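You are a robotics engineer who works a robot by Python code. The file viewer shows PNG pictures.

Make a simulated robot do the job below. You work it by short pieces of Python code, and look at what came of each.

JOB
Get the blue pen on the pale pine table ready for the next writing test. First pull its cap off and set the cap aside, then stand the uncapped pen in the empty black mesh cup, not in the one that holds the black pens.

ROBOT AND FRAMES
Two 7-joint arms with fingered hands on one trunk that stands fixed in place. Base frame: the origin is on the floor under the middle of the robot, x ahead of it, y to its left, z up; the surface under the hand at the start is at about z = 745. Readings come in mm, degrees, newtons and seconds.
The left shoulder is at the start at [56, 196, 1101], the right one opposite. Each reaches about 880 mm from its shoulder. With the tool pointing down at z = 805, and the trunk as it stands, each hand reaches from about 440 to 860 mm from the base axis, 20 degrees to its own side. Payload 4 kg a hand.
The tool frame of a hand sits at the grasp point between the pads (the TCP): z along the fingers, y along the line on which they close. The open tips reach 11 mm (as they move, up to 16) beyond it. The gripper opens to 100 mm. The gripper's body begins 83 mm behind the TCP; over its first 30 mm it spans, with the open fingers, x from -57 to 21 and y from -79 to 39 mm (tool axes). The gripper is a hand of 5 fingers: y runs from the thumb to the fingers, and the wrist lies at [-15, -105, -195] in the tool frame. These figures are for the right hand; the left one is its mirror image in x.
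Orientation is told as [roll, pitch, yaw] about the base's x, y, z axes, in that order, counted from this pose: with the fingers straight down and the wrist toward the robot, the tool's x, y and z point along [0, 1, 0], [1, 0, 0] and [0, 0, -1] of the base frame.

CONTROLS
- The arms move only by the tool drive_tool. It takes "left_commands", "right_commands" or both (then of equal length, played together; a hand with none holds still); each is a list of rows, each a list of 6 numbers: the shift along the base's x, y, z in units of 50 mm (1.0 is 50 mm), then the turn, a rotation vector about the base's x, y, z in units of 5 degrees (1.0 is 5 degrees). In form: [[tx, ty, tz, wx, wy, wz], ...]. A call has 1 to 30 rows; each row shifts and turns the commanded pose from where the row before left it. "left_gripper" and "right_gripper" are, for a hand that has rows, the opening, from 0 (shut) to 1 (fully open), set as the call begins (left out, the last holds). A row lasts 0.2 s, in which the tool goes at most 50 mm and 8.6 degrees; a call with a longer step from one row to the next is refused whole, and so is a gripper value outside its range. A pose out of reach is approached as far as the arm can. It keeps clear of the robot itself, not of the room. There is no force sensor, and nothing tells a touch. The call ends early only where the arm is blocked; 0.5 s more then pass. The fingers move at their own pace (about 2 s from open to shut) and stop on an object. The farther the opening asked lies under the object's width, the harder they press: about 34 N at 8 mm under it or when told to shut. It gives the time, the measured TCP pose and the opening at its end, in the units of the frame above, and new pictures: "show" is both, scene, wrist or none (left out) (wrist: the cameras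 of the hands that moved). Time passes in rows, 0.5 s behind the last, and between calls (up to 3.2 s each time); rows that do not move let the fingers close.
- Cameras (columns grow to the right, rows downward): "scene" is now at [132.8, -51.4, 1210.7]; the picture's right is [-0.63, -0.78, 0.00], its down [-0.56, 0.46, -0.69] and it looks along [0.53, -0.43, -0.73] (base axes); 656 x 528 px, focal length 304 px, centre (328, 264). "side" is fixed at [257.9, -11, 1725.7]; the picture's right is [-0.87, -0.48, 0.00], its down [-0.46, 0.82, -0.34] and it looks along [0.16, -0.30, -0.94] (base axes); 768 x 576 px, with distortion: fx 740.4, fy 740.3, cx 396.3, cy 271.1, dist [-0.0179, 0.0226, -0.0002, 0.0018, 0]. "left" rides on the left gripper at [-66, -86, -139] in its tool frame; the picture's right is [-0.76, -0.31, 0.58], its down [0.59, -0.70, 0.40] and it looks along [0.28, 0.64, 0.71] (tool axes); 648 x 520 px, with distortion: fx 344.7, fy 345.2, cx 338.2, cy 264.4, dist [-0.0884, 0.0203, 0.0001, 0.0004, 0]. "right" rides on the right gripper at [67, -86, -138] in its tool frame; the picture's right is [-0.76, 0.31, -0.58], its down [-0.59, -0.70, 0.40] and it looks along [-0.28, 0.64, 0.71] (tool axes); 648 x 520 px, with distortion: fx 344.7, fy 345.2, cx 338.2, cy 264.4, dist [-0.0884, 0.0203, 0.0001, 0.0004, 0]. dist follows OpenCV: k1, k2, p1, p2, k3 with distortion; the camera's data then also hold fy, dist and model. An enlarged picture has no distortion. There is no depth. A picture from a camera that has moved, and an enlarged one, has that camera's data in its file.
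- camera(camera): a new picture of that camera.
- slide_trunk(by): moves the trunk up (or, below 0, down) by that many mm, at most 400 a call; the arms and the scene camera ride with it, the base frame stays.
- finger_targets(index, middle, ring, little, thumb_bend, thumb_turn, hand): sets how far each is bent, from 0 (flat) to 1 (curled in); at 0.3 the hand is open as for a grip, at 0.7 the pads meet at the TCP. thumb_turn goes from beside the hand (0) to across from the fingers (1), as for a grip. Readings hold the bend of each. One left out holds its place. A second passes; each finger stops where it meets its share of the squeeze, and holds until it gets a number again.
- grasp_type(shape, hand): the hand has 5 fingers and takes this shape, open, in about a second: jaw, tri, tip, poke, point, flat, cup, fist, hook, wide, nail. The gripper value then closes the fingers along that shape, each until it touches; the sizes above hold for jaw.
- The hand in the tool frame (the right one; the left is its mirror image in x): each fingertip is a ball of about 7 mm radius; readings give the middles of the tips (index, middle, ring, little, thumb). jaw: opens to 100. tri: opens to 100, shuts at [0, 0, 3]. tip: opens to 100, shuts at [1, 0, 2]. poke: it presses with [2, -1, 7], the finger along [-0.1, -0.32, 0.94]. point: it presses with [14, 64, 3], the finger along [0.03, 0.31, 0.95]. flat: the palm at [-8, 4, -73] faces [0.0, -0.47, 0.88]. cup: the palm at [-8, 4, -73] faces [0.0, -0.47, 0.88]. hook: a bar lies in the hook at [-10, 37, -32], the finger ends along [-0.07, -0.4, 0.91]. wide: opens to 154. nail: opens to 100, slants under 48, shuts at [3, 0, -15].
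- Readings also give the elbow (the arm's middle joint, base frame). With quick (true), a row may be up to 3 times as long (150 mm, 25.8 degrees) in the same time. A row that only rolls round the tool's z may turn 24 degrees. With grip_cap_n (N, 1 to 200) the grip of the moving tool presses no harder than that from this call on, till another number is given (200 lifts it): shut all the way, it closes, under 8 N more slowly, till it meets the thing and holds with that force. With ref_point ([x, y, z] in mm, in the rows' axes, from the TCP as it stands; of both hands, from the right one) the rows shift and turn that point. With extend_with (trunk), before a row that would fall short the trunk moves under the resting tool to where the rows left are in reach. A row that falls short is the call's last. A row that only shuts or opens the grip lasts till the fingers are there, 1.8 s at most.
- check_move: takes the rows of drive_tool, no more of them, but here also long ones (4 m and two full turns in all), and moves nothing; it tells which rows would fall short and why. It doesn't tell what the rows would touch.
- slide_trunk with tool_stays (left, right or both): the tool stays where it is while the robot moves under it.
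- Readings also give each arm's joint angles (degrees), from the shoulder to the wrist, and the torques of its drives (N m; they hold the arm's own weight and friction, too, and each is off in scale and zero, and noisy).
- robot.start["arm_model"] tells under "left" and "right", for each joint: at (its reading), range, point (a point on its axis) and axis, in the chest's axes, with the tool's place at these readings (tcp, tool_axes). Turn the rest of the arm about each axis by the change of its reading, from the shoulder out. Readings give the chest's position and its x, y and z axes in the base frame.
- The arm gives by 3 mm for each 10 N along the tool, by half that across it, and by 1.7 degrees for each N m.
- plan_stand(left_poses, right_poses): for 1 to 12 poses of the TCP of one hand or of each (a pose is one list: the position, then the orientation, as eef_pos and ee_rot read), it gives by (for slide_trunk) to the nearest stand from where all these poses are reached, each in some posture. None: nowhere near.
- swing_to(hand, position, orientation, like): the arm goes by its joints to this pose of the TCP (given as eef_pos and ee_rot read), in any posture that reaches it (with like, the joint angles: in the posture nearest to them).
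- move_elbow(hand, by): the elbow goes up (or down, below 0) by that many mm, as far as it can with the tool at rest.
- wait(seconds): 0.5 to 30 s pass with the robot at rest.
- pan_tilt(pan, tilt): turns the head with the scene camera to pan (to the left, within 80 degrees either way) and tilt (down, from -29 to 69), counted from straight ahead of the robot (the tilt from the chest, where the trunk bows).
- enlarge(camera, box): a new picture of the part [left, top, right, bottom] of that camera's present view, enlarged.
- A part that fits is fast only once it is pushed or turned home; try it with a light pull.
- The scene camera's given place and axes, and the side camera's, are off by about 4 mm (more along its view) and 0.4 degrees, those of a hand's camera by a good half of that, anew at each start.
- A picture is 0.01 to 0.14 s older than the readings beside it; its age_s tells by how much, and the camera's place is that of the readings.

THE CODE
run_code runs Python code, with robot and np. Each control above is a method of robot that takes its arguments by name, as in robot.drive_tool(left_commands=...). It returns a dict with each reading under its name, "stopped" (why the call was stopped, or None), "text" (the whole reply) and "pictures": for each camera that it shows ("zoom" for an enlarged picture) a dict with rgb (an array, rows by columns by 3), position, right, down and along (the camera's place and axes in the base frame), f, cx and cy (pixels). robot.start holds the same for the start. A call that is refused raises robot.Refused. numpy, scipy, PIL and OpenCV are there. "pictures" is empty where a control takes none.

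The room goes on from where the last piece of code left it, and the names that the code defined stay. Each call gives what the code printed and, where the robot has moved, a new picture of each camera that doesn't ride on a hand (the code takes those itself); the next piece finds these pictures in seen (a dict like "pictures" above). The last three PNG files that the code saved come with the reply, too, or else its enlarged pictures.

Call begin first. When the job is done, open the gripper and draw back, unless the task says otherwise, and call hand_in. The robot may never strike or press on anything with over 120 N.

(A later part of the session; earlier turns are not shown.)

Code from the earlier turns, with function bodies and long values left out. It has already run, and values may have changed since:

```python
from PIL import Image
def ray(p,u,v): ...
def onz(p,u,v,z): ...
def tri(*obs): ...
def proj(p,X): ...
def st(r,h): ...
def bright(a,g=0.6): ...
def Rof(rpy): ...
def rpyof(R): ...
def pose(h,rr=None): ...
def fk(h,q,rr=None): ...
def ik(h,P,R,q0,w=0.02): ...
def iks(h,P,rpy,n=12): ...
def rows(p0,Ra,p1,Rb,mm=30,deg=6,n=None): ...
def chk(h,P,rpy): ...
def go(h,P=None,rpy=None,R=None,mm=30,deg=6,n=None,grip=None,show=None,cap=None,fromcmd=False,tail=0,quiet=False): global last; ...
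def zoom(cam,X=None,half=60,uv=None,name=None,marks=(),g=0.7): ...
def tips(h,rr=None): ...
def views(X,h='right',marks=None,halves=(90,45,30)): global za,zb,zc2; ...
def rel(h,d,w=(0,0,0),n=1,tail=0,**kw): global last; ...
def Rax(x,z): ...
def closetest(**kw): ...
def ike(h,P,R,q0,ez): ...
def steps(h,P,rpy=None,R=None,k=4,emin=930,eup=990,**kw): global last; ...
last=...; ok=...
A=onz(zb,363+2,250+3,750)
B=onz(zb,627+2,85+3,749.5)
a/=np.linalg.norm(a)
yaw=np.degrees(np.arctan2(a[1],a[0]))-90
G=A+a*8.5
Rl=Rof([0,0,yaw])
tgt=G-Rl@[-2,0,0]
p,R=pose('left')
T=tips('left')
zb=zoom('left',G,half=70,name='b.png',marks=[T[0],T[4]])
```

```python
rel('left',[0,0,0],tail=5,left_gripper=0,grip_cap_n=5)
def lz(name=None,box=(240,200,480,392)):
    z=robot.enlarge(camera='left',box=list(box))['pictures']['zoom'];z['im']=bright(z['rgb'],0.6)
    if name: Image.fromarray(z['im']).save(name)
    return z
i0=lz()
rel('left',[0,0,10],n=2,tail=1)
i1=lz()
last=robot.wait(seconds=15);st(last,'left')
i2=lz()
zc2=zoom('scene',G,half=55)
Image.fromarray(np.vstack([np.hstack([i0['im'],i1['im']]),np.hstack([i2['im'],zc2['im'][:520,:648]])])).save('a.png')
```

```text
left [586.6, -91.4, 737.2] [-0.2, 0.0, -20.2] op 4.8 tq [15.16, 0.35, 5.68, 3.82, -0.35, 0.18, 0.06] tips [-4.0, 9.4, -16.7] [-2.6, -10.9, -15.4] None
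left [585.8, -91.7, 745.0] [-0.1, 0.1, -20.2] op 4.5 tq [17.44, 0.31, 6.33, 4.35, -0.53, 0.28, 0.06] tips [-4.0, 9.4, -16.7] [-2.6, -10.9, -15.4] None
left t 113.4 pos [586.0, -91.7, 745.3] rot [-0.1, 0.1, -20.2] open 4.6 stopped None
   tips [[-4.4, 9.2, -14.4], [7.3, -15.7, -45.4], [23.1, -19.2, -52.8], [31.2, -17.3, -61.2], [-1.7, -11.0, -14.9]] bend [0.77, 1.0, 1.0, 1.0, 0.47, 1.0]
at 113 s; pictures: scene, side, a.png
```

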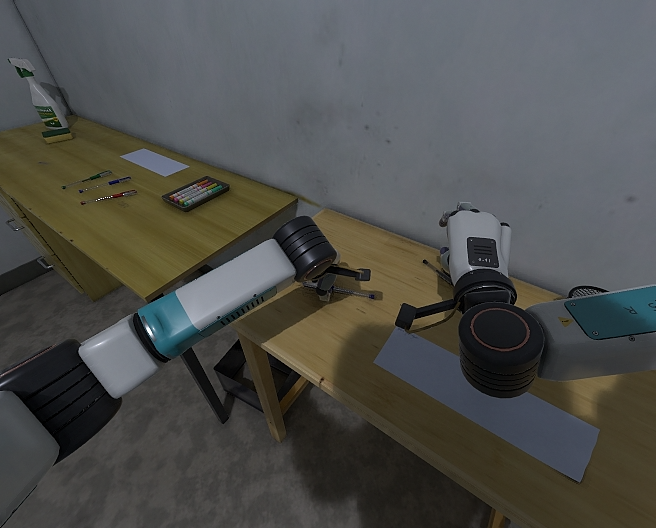

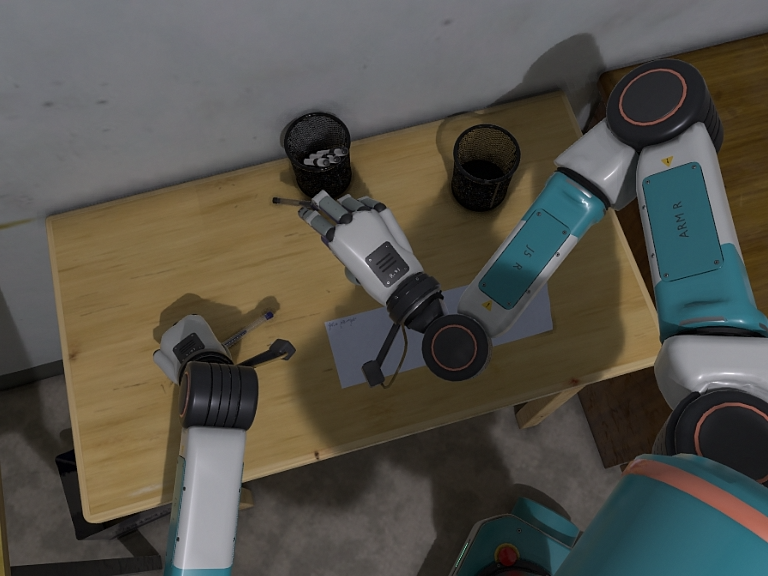

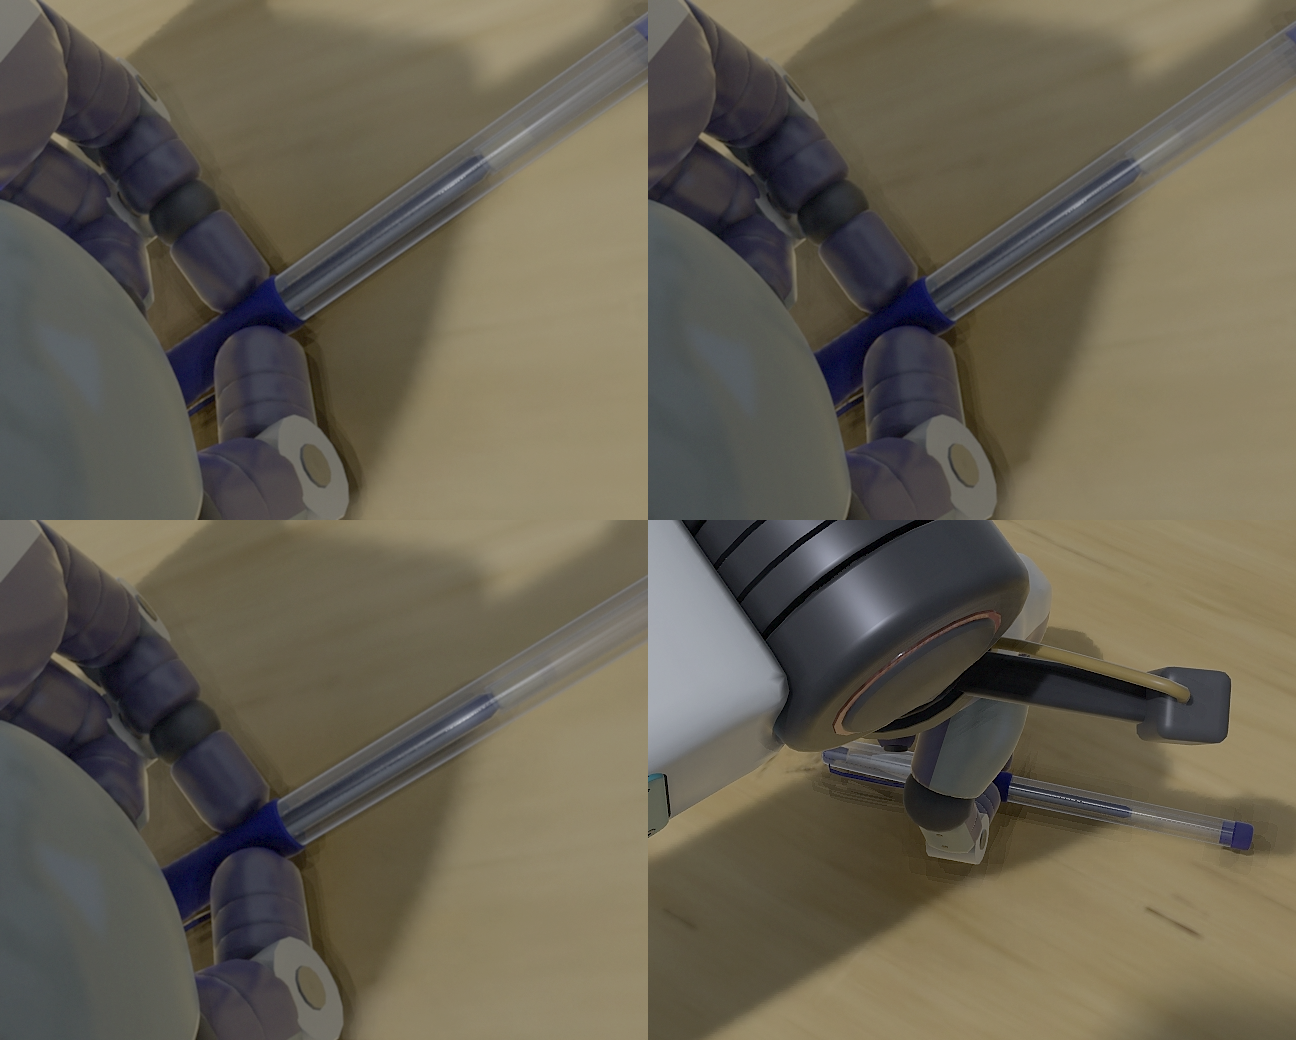

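```python
rel('left',[0,0,54],n=8,tail=1)
p,R=pose('left')
X=p+R@[-45,-3,-12]
zb=zoom('left',X,half=160,name='b.png',g=0.6)
zc2=zoom('scene',X+[5,20,0],half=55,name='c.png',g=0.6)
zs=zoom('side',X,half=64,name='s.png',g=0.6)
```

```text
left [586.6, -91.2, 799.7] [-0.2, 0.1, -20.3] op 4.2 tq [16.78, -0.04, 6.78, 4.26, -0.58, 0.31, 0.27] tips [-3.6, 9.1, -16.2] [-2.1, -10.5, -15.1] None
at 116 s; pictures: scene, side, b.png, c.png, s.png
```

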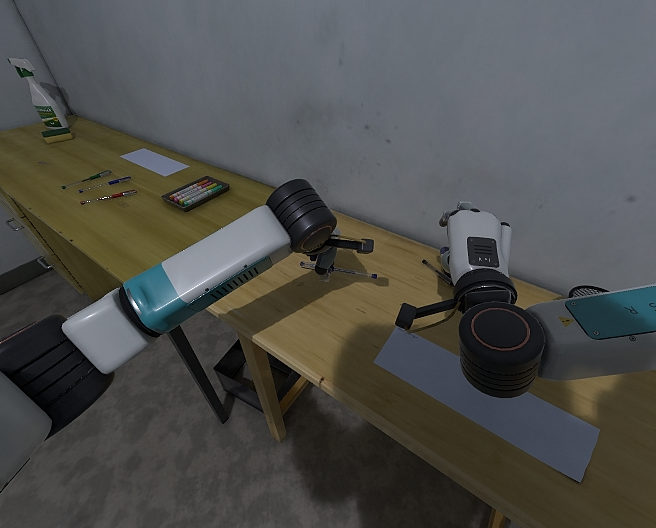

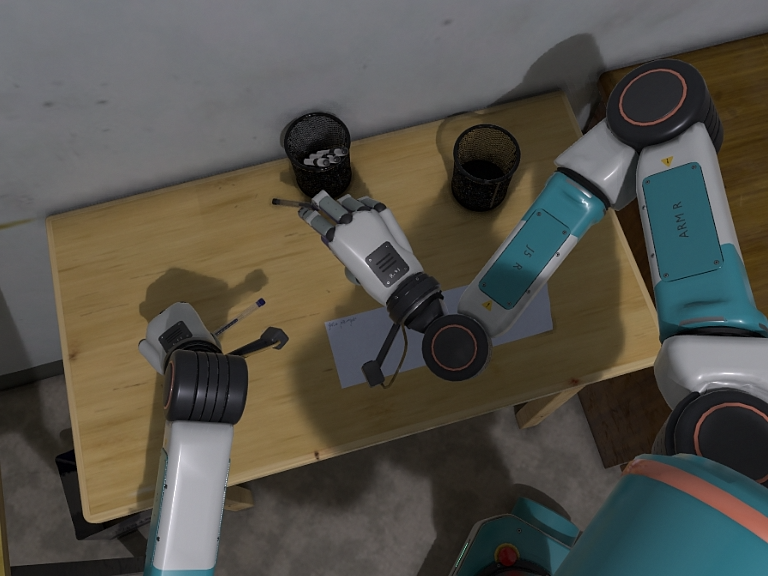

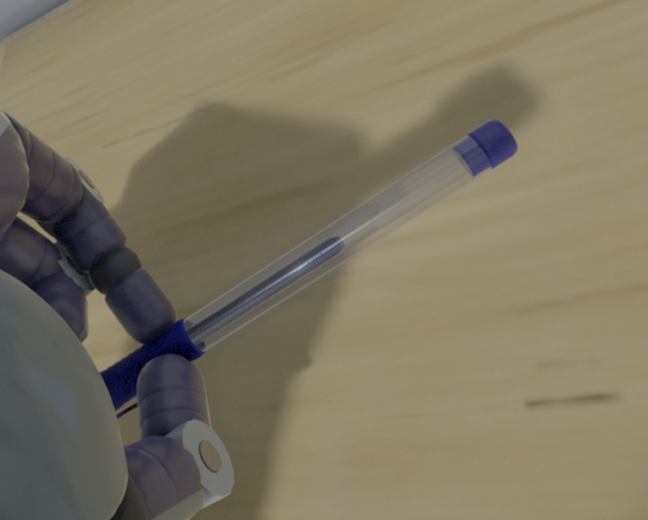

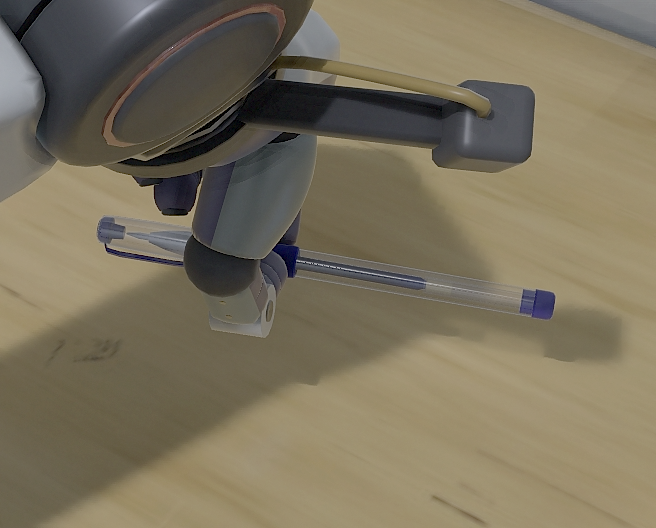

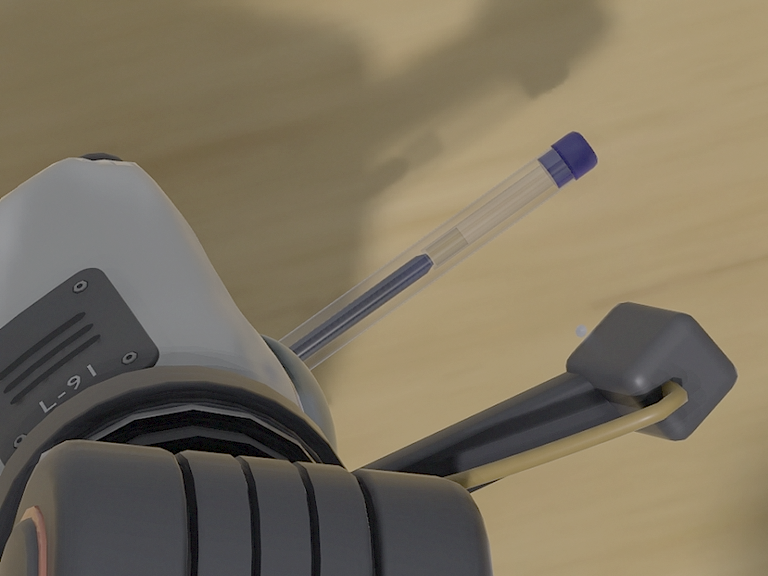

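```python
OFF={'scene':np.array([3.3,-0.3,0]),'side':np.array([1.5,1.8,0])}
def cor(z,cam):
    z=dict(z);z['position']=np.array(z['position'])+OFF[cam];return z
E=tri((zb,508+2,136+3),(cor(zc2,'scene'),555,305),(cor(zs,'side'),588,146));print('end',E)
P1=tri((zb,463+2,162+3),(cor(zc2,'scene'),522,301),(cor(zs,'side'),550,172));print('plug',P1)
I1=tri((zb,342+2,243+3),(cor(zc2,'scene'),426,284),(cor(zs,'side'),433,259));print('ink',I1)
G1=tri((zb,192+2,337+3),(cor(zc2,'scene'),297,262));print('gripend',G1)
for q_ in (E,P1,I1,G1): print(R.T@(q_[0]-p))
print(tri((zb,508+2,136+3),(cor(zs,'side'),588,146)),tri((zb,508+2,136+3),(cor(zc2,'scene'),555,305)))
pin=p+R@[-3,-0.7,-12.5]
d=pin-E[0];print(np.linalg.norm(d),d/np.linalg.norm(d)*100)
```

```text
end (array([ 551.7, -179.2,  806.4]), [2.6, 2.2, 0.8])
plug (array([ 555.7, -169.8,  806.6]), [2.4, 1.6, 1.0])
ink (array([ 564.6, -140.1,  811.5]), [1.9, 1.2, 0.8])
gripend (array([ 578.1, -100.9,  815.5]), [0.6, 0.6])
[-94.7  -2.3  -6.3]
[-84.5  -1.8  -6.6]
[-53.5  -3.7 -11.6]
[-12.1  -4.6 -15.7]
(array([ 553.8, -179.6,  801. ]), [1.4, 1.4]) (array([ 554. , -180.1,  803.7]), [2.3, 2.3])
91.87545771509785 [36.2 93.   6.4]
at 116 s; pictures: none, as the robot has not moved
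```

```python
ok=steps('right',[495,-255,836],[0,-55,-22],k=1)
if ok: ok=steps('right',[531,-148,830],[0,-55,-22],k=2,mm=20)
pr,Rr=pose('right');T=tips('right');TL=tips('left')
M=[T[0],T[1],T[4],TL[0],TL[4]]
X=np.array([558,-145,815.])
za=zoom('right',X,half=150,name='a.png',marks=M,g=0.6)
zb=zoom('left',X,half=160,name='b.png',marks=M,g=0.6)
zs=zoom('side',X,half=64,name='s.png',g=0.6,marks=M)
print(last['left_opening'])
```

```text
right [493.7, -254.5, 836.1] [0.7, -55.3, -22.4] op 31.3 q [69.7, 57.5, -112.0, 130.9, -39.4, -106.6, 111.8] elbow [234.2, -471.8, 993.3] None
right [510.8, -200.2, 834.3] [0.3, -54.7, -22.2] op 31.3 q [61.6, 48.4, -100.1, 127.0, -39.5, -107.7, 103.1] elbow [255.6, -433.0, 951.3] None
right [534.0, -147.7, 827.7] [-0.4, -55.1, -21.7] op 31.3 q [52.4, 38.7, -88.0, 120.1, -44.2, -104.8, 94.1] elbow [260.2, -387.2, 899.0] None
  elbow -> [313.0, -378.9, 965.4]
4.2
at 120 s; pictures: scene, side, a.png, b.png, s.png
```

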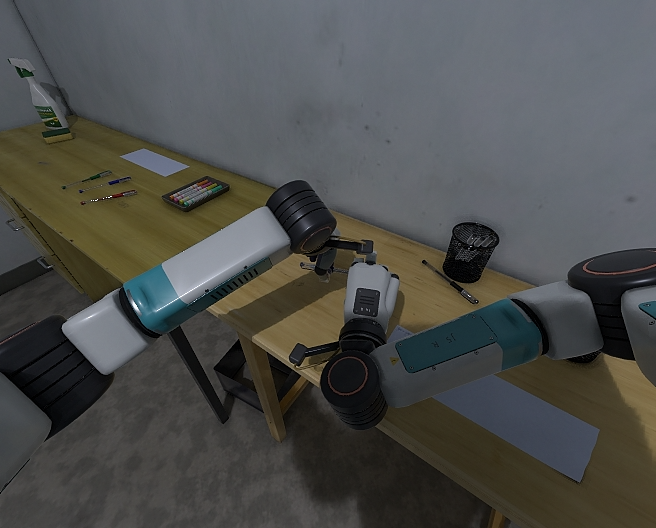

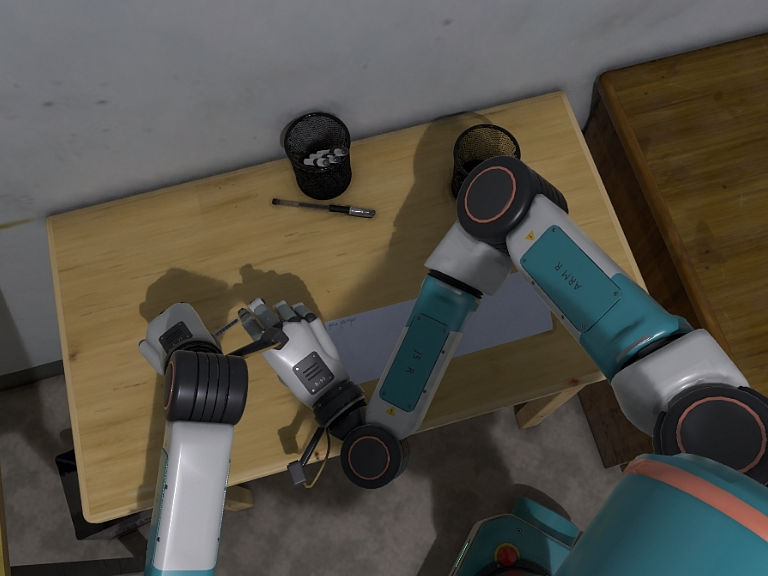

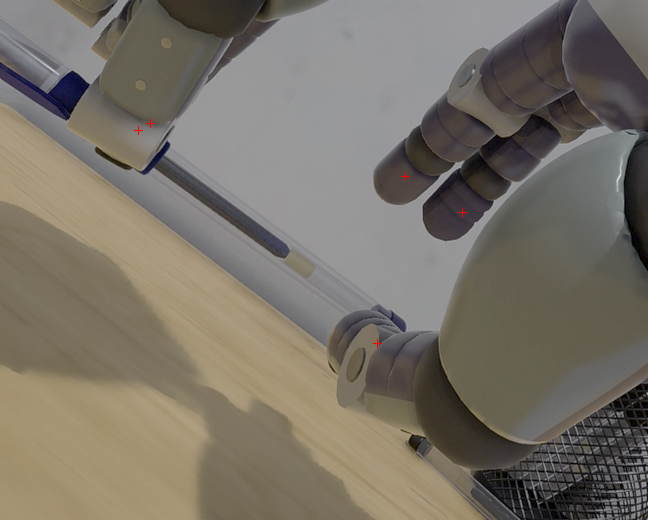

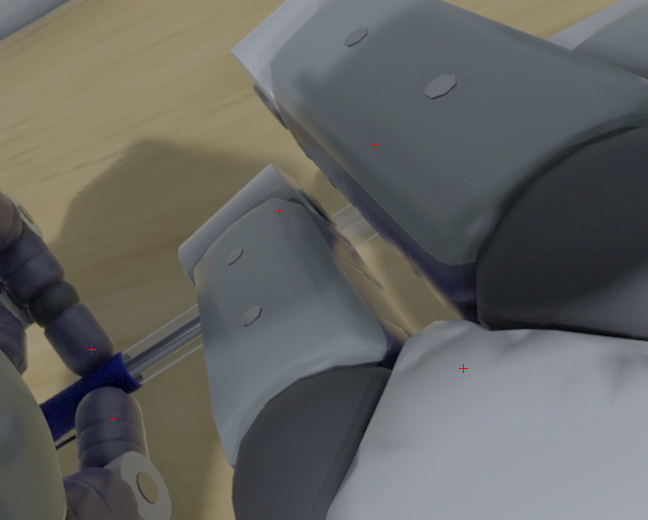

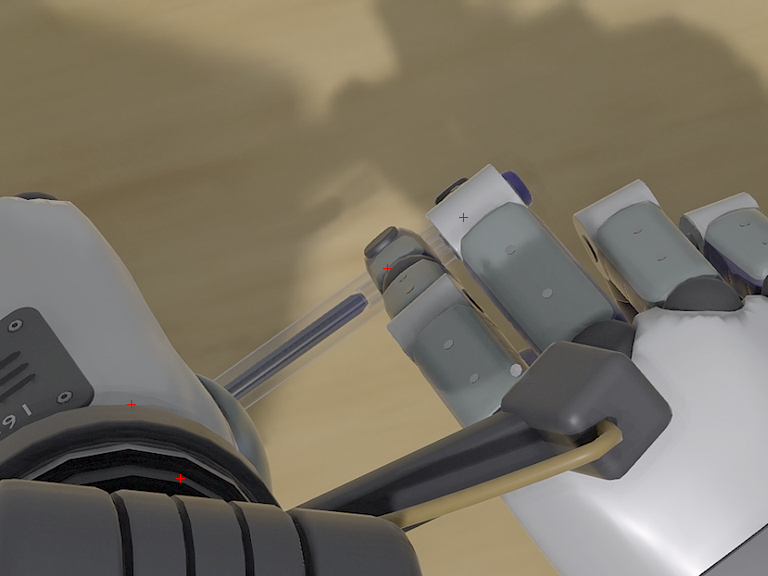

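```python
I2=tri((za,287+11,252-2),(zs,365-7,299+8));print(I2,Rr.T@(I2[0]-pr))
E2=tri((za,403+10,328-2),(zs,522-7,186+8));print(E2,Rr.T@(E2[0]-pr))
G2=tri((za,152+11,158-2),(zb,130+2,371+3));print(G2,Rr.T@(G2[0]-pr))
p,R=pose('left');pin=p+R@[-3,-0.7,-12.5];print(pin,Rr.T@(pin-pr))
print(pr,rpyof(Rr))
for X in (I1[0],E[0],I2[0],E2[0]): print(proj(za,X))
```

```text
(array([ 563.9, -139.6,  810.4]), [0.0, 0.0]) [18.7  0.1 30.1]
(array([ 548.4, -177. ,  810.8]), [0.6, 0.6]) [-21.7  -0.   29.6]
(array([ 580.4, -100.3,  811.1]), [0.5, 0.5]) [61.4  1.1 30. ]
[583.9 -93.8 811.1] [68.8  1.6 30.8]
[ 534.  -147.7  827.6] [ -0.4 -55.2 -21.6]
[300.6 246.2]
[403.9 337. ]
[298.  249.9]
[414.6 327.4]
at 120 s; pictures: none, as the robot has not moved
```

```python
rel('right',Rr@[1,0,29.5],n=4,tail=1)
print(last['right_elbow'])
pr,Rr=pose('right');T=tips('right')
M=[T[0],T[1],T[4]]
za=zoom('right',pr+Rr@[20,0,0],half=130,name='a.png',marks=M,g=0.6)
zs=zoom('side',X,half=64,name='s.png',g=0.6,marks=M)
for X in (I2[0],E2[0]): print(Rr.T@(X-pr),proj(za,X))
print(last['left_opening'])
```

```text
right [555.6, -156.3, 813.0] [-0.4, -55.2, -21.6] op 31.3 tq [12.54, 2.52, 4.46, 2.81, -0.92, -0.3, 0.13] tips [9.3, 21.8, 4.5] [0.1, -22.8, 2.1] None
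[300.9, -381.1, 942.1]
[18.6 -1.2  2.6] [327.5 269.3]
[-21.9  -1.3   2.2] [476.2 372. ]
4.2
at 122 s; pictures: scene, side, a.png, s.png
```

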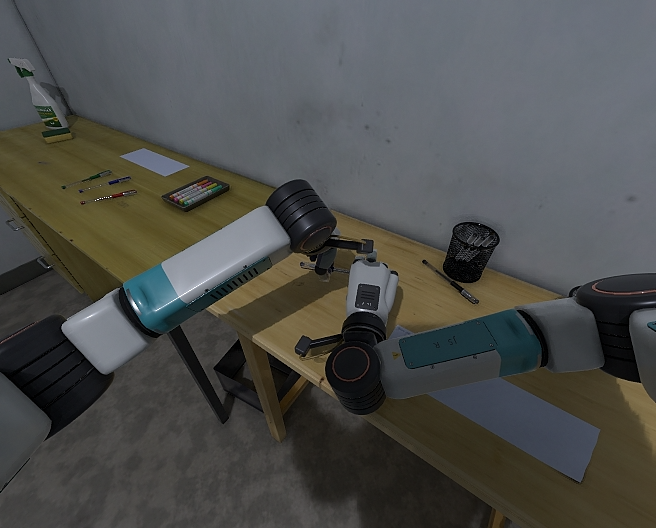

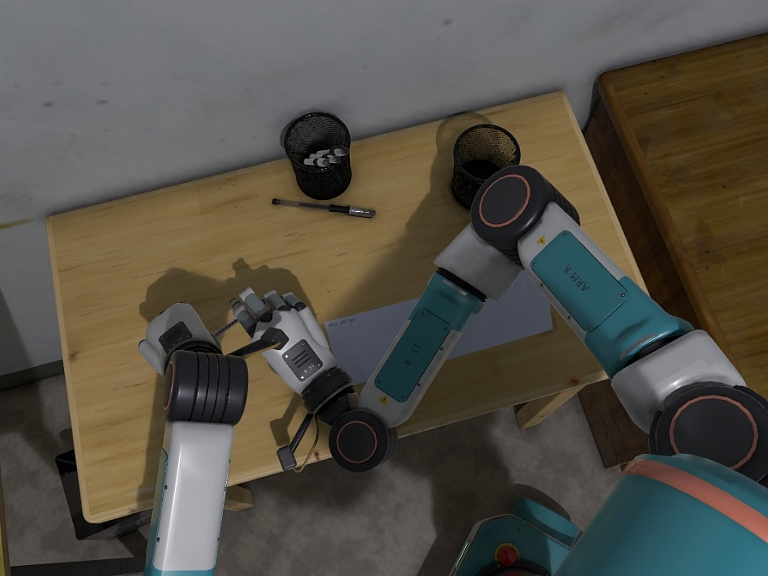

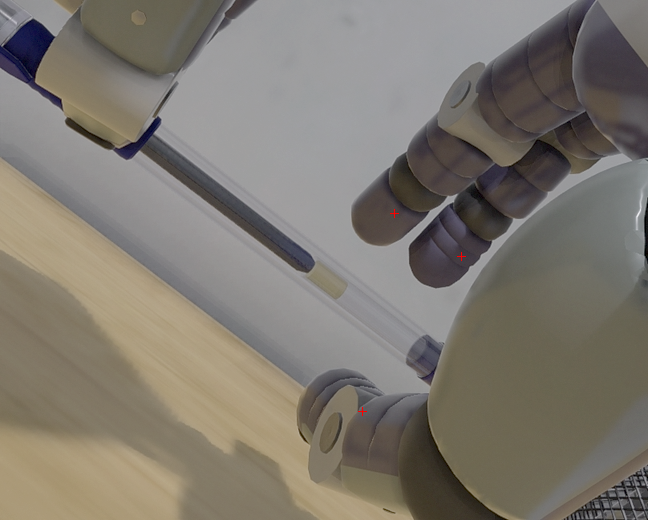

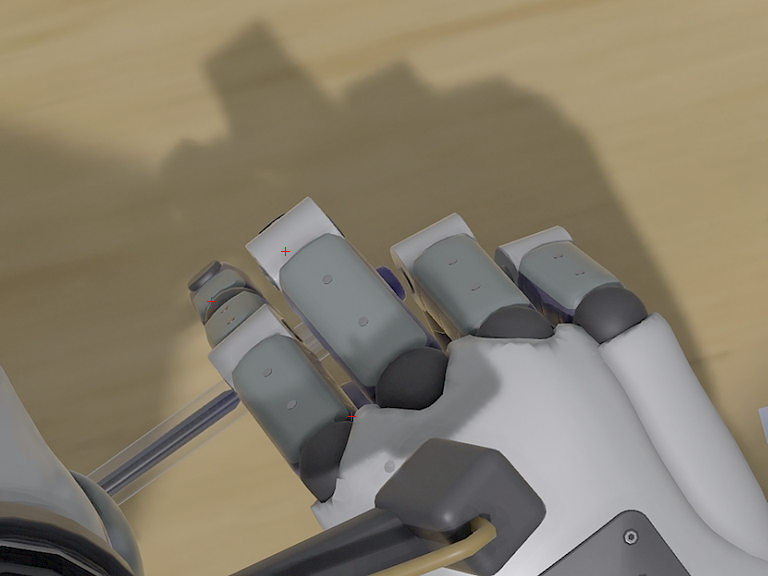

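```python
rel('right',Rr@[0,-0.8,1.6],n=1)
rel('right',[0,0,0],tail=3,right_gripper=0,grip_cap_n=6)
st(last,'right');st(last,'left')
pr,Rr=pose('right');T=tips('right')
M=[T[0],T[1],T[4]]
za=zoom('right',pr+Rr@[20,0,0],half=130,name='a.png',marks=M,g=0.6)
```

```text
right [557.1, -156.9, 809.3] [-0.3, -55.2, -21.6] op 31.3 tq [12.2, 1.68, 4.51, 2.62, -0.88, -0.17, 0.12] tips [9.3, 21.8, 4.5] [0.1, -22.8, 2.1] None
right [557.1, -156.6, 809.1] [-0.4, -55.2, -21.6] op 5.4 tq [12.24, 2.01, 4.67, 2.77, -0.89, -0.32, 0.07] tips [8.0, 9.5, 3.1] [0.0, -10.4, 2.9] None
right t 124.6 pos [557.1, -156.6, 809.1] rot [-0.4, -55.2, -21.6] open 5.4 stopped None
   tips [[8.0, 9.5, 3.1], [-8.8, 9.3, 3.8], [-23.2, -17.6, -47.3], [-32.7, -17.3, -55.2], [0.0, -10.4, 2.9]] bend [0.68, 0.68, 0.97, 1.0, 0.67, 1.0]
left t 124.6 pos [585.5, -91.2, 799.0] rot [-0.2, 0.1, -20.2] open 4.2 stopped None
   tips [[-3.6, 9.1, -16.2], [7.3, -15.7, -45.4], [23.1, -19.2, -52.8], [31.2, -17.3, -61.2], [-2.1, -10.5, -15.1]] bend [0.77, 1.0, 1.0, 1.0, 0.47, 1.0]
at 125 s; pictures: scene, side, a.png
```

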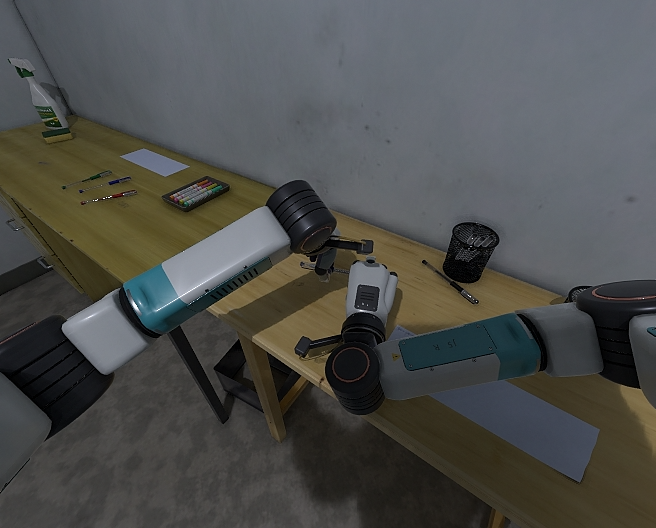

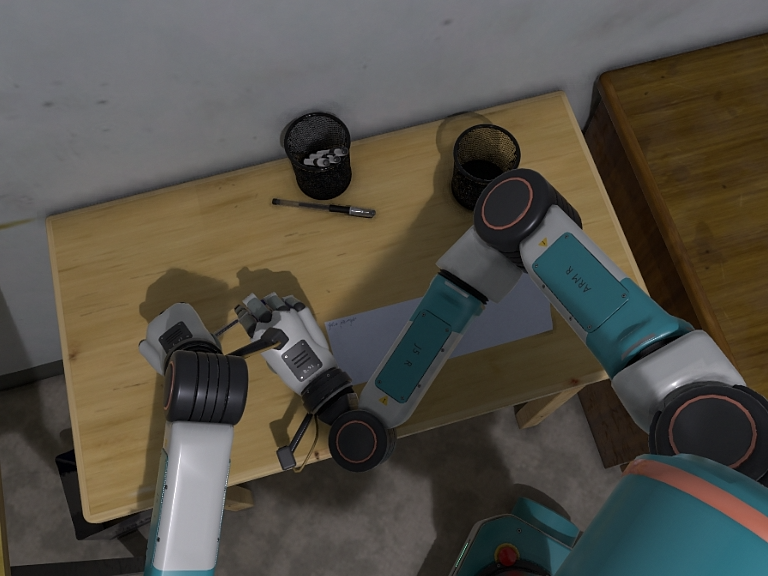

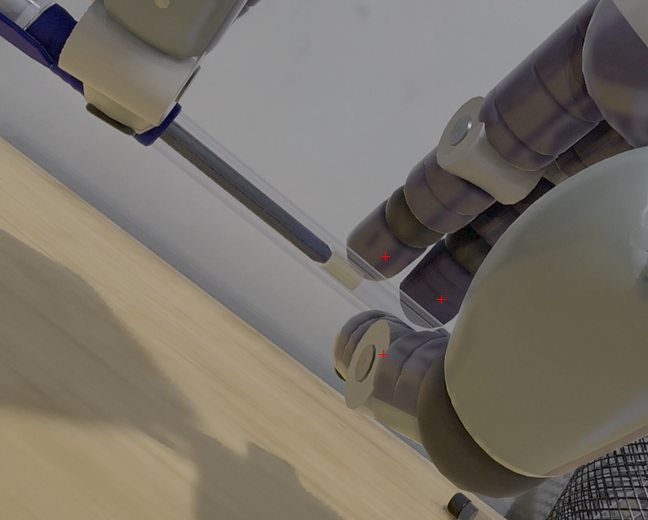

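```python
def rz(name=None,box=(170,170,430,378)):
    z=robot.enlarge(camera='right',box=list(box))['pictures']['zoom'];z['im']=bright(z['rgb'],0.7)
    if name: Image.fromarray(z['im']).save(name)
    return z
i0=rz()
rel('right',[0,0,0],tail=3,right_gripper=0,grip_cap_n=15)
i1=rz()
last=robot.wait(seconds=3);st(last,'right');st(last,'left')
i2=rz()
Image.fromarray(np.hstack([i0['im'],i2['im']])).save('a.png')
```

```text
right [557.1, -156.7, 809.2] [-0.3, -55.2, -21.6] op 3.2 tq [11.85, 1.97, 4.61, 2.87, -0.85, -0.28, 0.06] tips [8.8, 8.8, 2.4] [0.2, -9.7, 3.8] None
right t 128.5 pos [557.1, -156.7, 809.2] rot [-0.3, -55.2, -21.7] open 2.8 stopped None
   tips [[8.8, 8.8, 2.4], [-8.3, 8.6, 3.7], [-23.3, -20.2, -55.1], [-32.2, -16.6, -62.5], [0.2, -9.7, 3.8]] bend [0.69, 0.7, 1.0, 1.0, 0.68, 1.0]
left t 128.5 pos [585.5, -91.1, 798.9] rot [-0.1, 0.1, -20.2] open 4.1 stopped None
   tips [[-3.6, 9.1, -16.2], [7.3, -15.7, -45.4], [23.1, -19.2, -52.8], [31.2, -17.3, -61.2], [-2.1, -10.5, -15.1]] bend [0.77, 1.0, 1.0, 1.0, 0.47, 1.0]
at 129 s; pictures: scene, side, a.png
```

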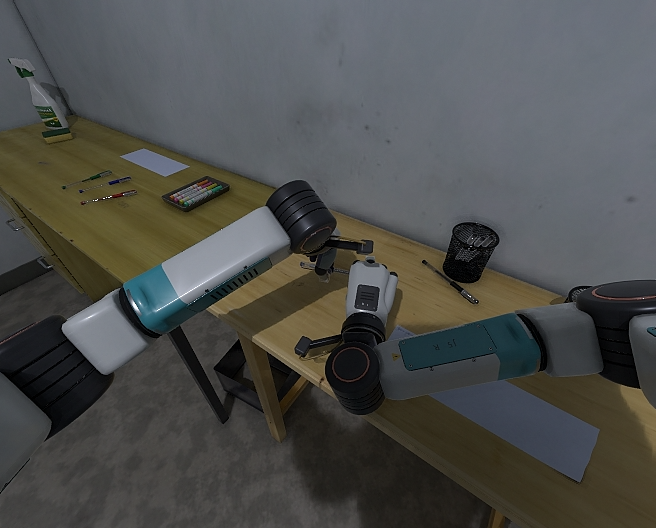

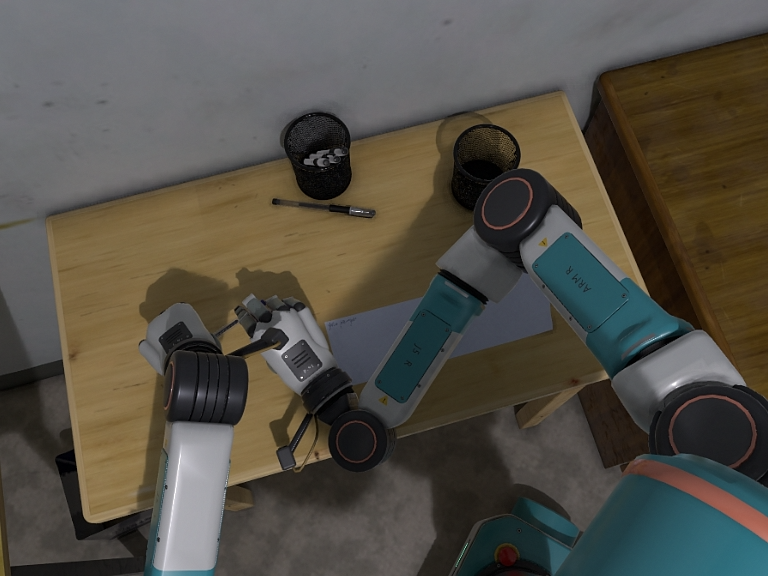

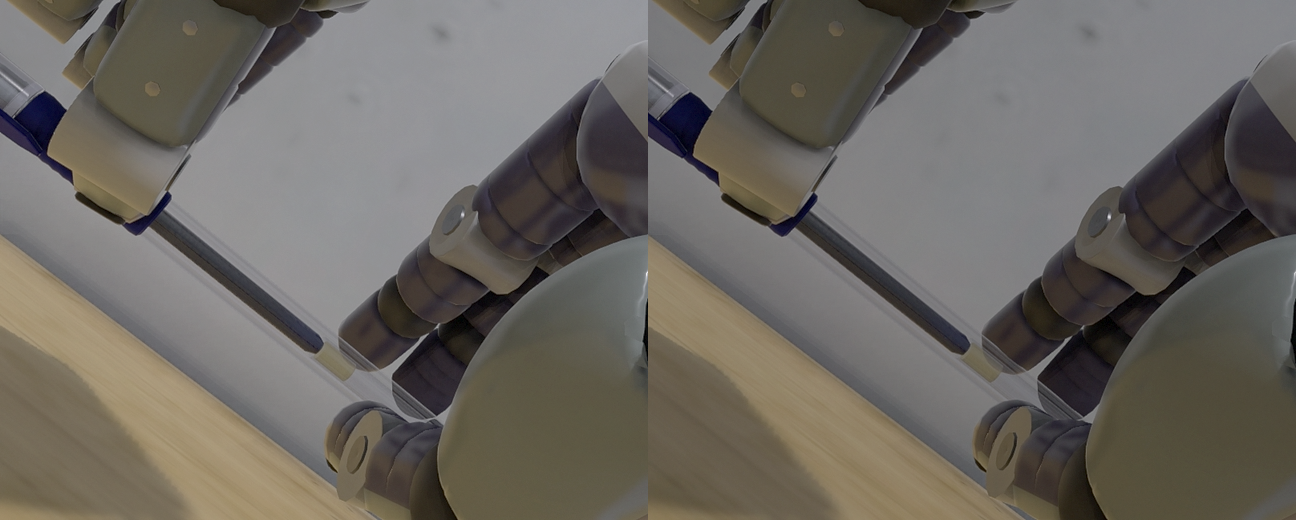

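```python
rel('left',[0,0,0],tail=2,left_gripper=0.3)
i1=rz()
print(last['right_opening'])
p,R=pose('left')
rel('left',np.array([0,0,45])+R@[15,0,0],n=4,tail=1)
i2=rz();st(last,'right')
Image.fromarray(np.hstack([i1['im'],i2['im']])).save('a.png')
pr,Rr=pose('right')
zc2=zoom('scene',pr+Rr@[80,0,0],half=55,name='c.png',g=0.6)
```

```text
left [585.5, -91.2, 799.0] [-0.2, 0.1, -20.2] op 30.7 tq [17.13, 0.14, 6.9, 3.47, -0.62, 0.38, 0.13] tips [-1.4, 22.1, -14.1] [-3.3, -23.4, -15.2] None
2.4
left [590.4, -76.7, 844.5] [-0.2, 0.0, -20.2] op 30.7 tq [18.13, 1.08, 7.02, 3.73, -0.47, 0.32, 0.11] tips [-1.4, 22.1, -14.1] [-3.3, -23.4, -15.2] None
right t 131.5 pos [557.1, -156.7, 809.2] rot [-0.4, -55.2, -21.6] open 3.0 stopped None
   tips [[9.0, 8.3, 2.1], [-11.8, 7.1, 3.0], [-23.3, -20.2, -55.1], [-32.2, -16.6, -62.5], [-0.9, -10.4, 3.4]] bend [0.69, 0.7, 1.0, 1.0, 0.68, 1.0]
at 131 s; pictures: scene, side, a.png, c.png
```

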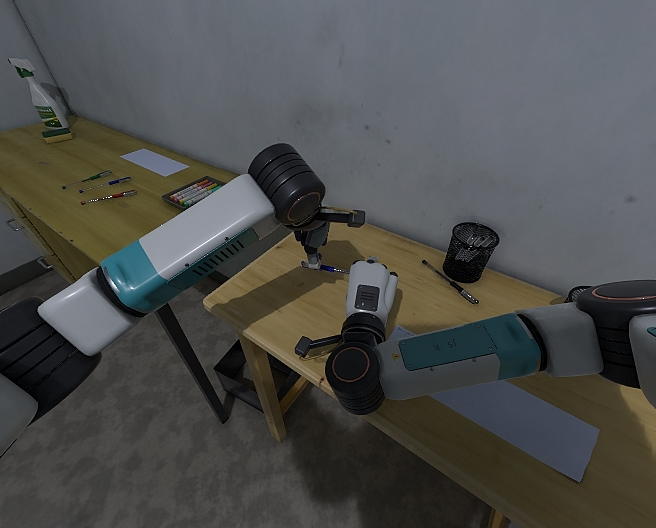

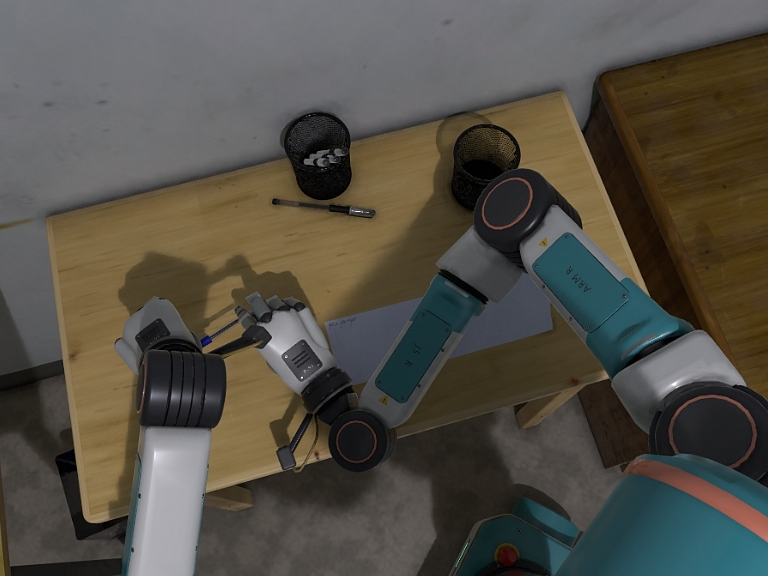

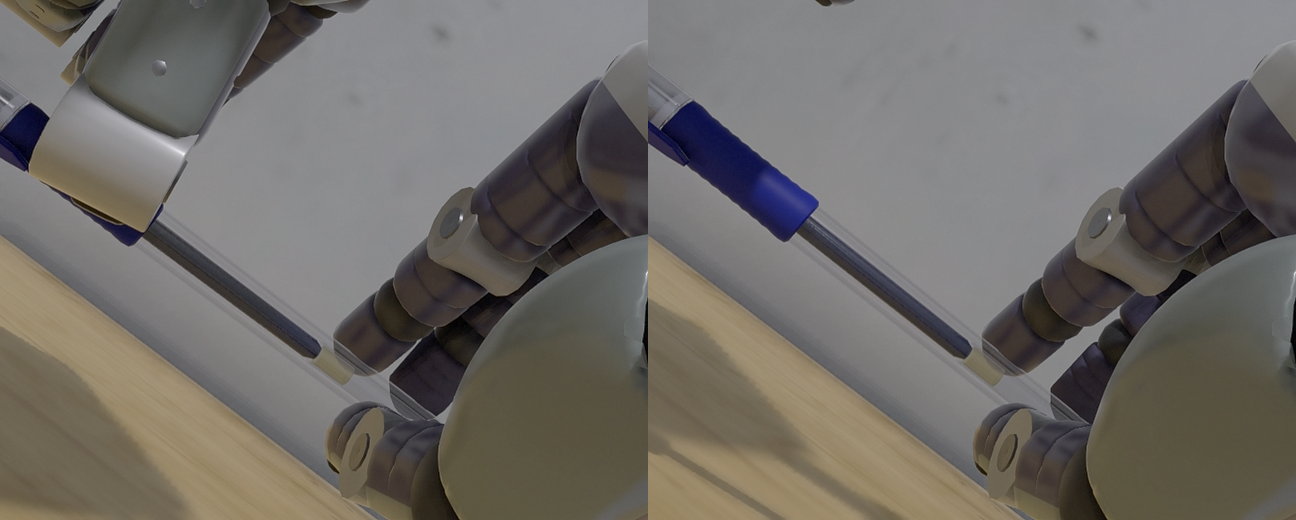

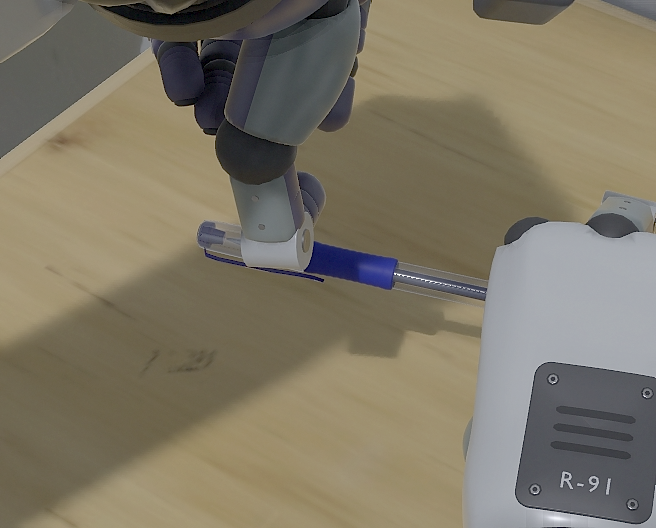

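```python
go('left',[620,50,880],[0,0,-21],quiet=True)
st(last,'right');i1=rz(box=(70,100,430,388))
last=robot.grasp_type(shape='tri',hand='left')
ok=steps('left',[610,70,870],[0,-55,-21],k=2,emin=0,grip=0.3)
st(last,'right');i2=rz(box=(70,100,430,388))
Image.fromarray(np.hstack([i1['im'],i2['im']])).save('a.png')
```

```text
right t 132.9 pos [557.5, -157.0, 809.3] rot [-0.3, -55.2, -21.6] open 2.3 stopped None
   tips [[9.0, 8.3, 2.1], [-9.9, 7.0, 3.2], [-23.3, -20.2, -55.1], [-32.2, -16.6, -62.5], [-0.9, -10.4, 3.4]] bend [0.69, 0.7, 1.0, 1.0, 0.68, 1.0]
left [614.9, 58.4, 876.4] [0.1, -27.2, -21.2] op 33.3 q [52.7, 38.1, -52.2, 114.4, 19.3, -58.1, 44.3] elbow [274.0, 386.8, 914.5] None
left [611.1, 71.0, 869.3] [-0.3, -55.2, -20.7] op 30.2 q [26.9, 34.3, -37.8, 114.2, -23.4, -28.0, 60.2] elbow [177.5, 376.5, 833.4] None
right t 136.8 pos [557.5, -156.8, 809.4] rot [-0.4, -55.2, -21.6] open 2.3 stopped None
   tips [[9.0, 8.3, 2.1], [-9.9, 7.0, 3.2], [-23.3, -20.2, -55.1], [-32.2, -16.6, -62.5], [-0.9, -10.4, 3.4]] bend [0.69, 0.7, 1.0, 1.0, 0.68, 1.0]
at 137 s; pictures: scene, side, a.png
```

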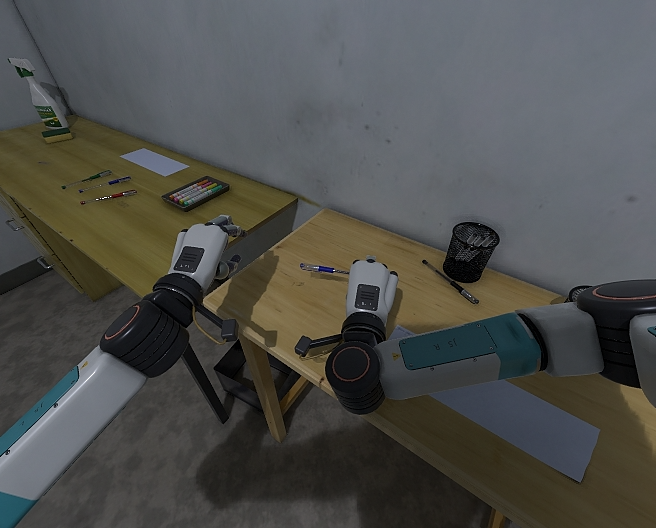

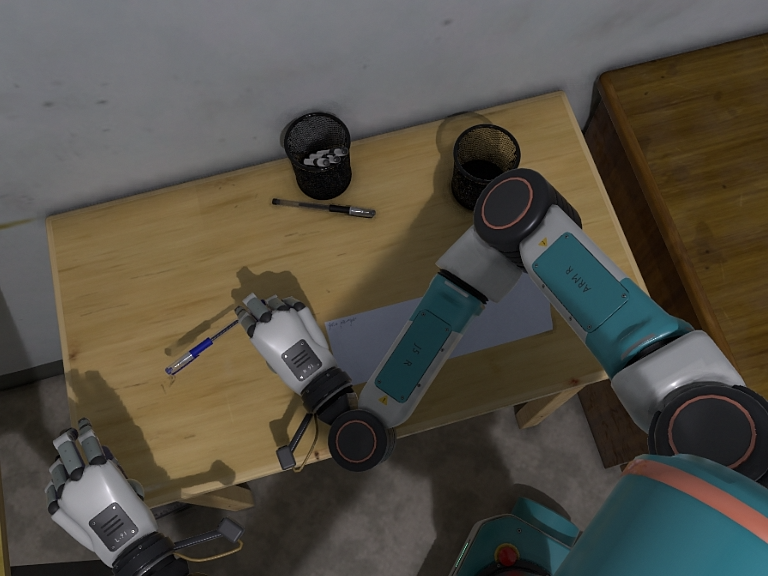

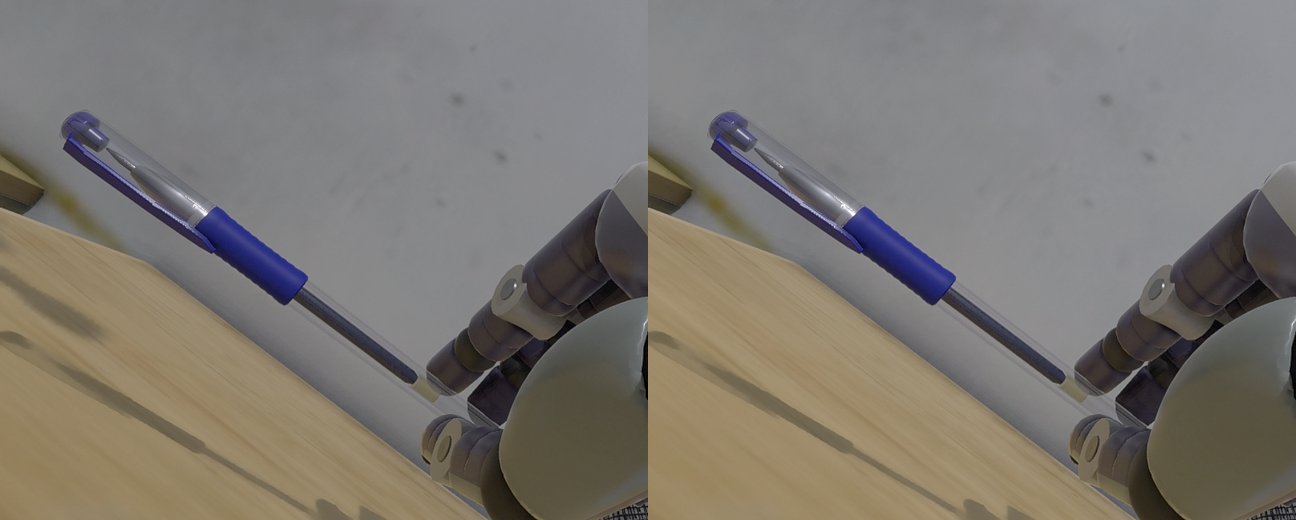

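```python
ok=steps('right',[557,-157,822],[0,0,-21.5],k=3,deg=3,emin=900,eup=970)
st(last,'right');i2=rz('a.png',box=(70,100,430,388))
pr,Rr=pose('right')
X=pr+Rr@[100,0,0]
zc2=zoom('scene',X,half=55,name='c.png',g=0.6)
zs=zoom('side',X,half=64,name='s.png',g=0.6)
```

```text
right [556.9, -156.9, 814.3] [-0.2, -37.0, -21.8] op 2.3 q [65.6, 41.7, -90.8, 121.3, -13.7, -101.2, 99.5] elbow [293.5, -403.9, 953.7] None
right [558.7, -156.5, 818.5] [-0.4, -18.3, -21.7] op 2.5 q [68.6, 43.4, -81.0, 120.8, 11.8, -96.9, 93.1] elbow [295.6, -411.0, 977.2] None
right [556.7, -156.2, 822.1] [0.2, 0.2, -21.4] op 2.5 q [71.9, 43.8, -73.6, 114.4, 36.2, -93.7, 85.5] elbow [301.2, -414.4, 994.2] None
right t 142.0 pos [556.7, -156.2, 822.1] rot [0.2, 0.2, -21.4] open 2.5 stopped None
   tips [[7.8, 7.8, 3.0], [-9.9, 7.0, 3.2], [-23.3, -20.2, -55.1], [-32.2, -16.6, -62.5], [-0.9, -10.4, 3.4]] bend [0.69, 0.7, 1.0, 1.0, 0.68, 1.0]
at 142 s; pictures: scene, side, a.png, c.png, s.png
```

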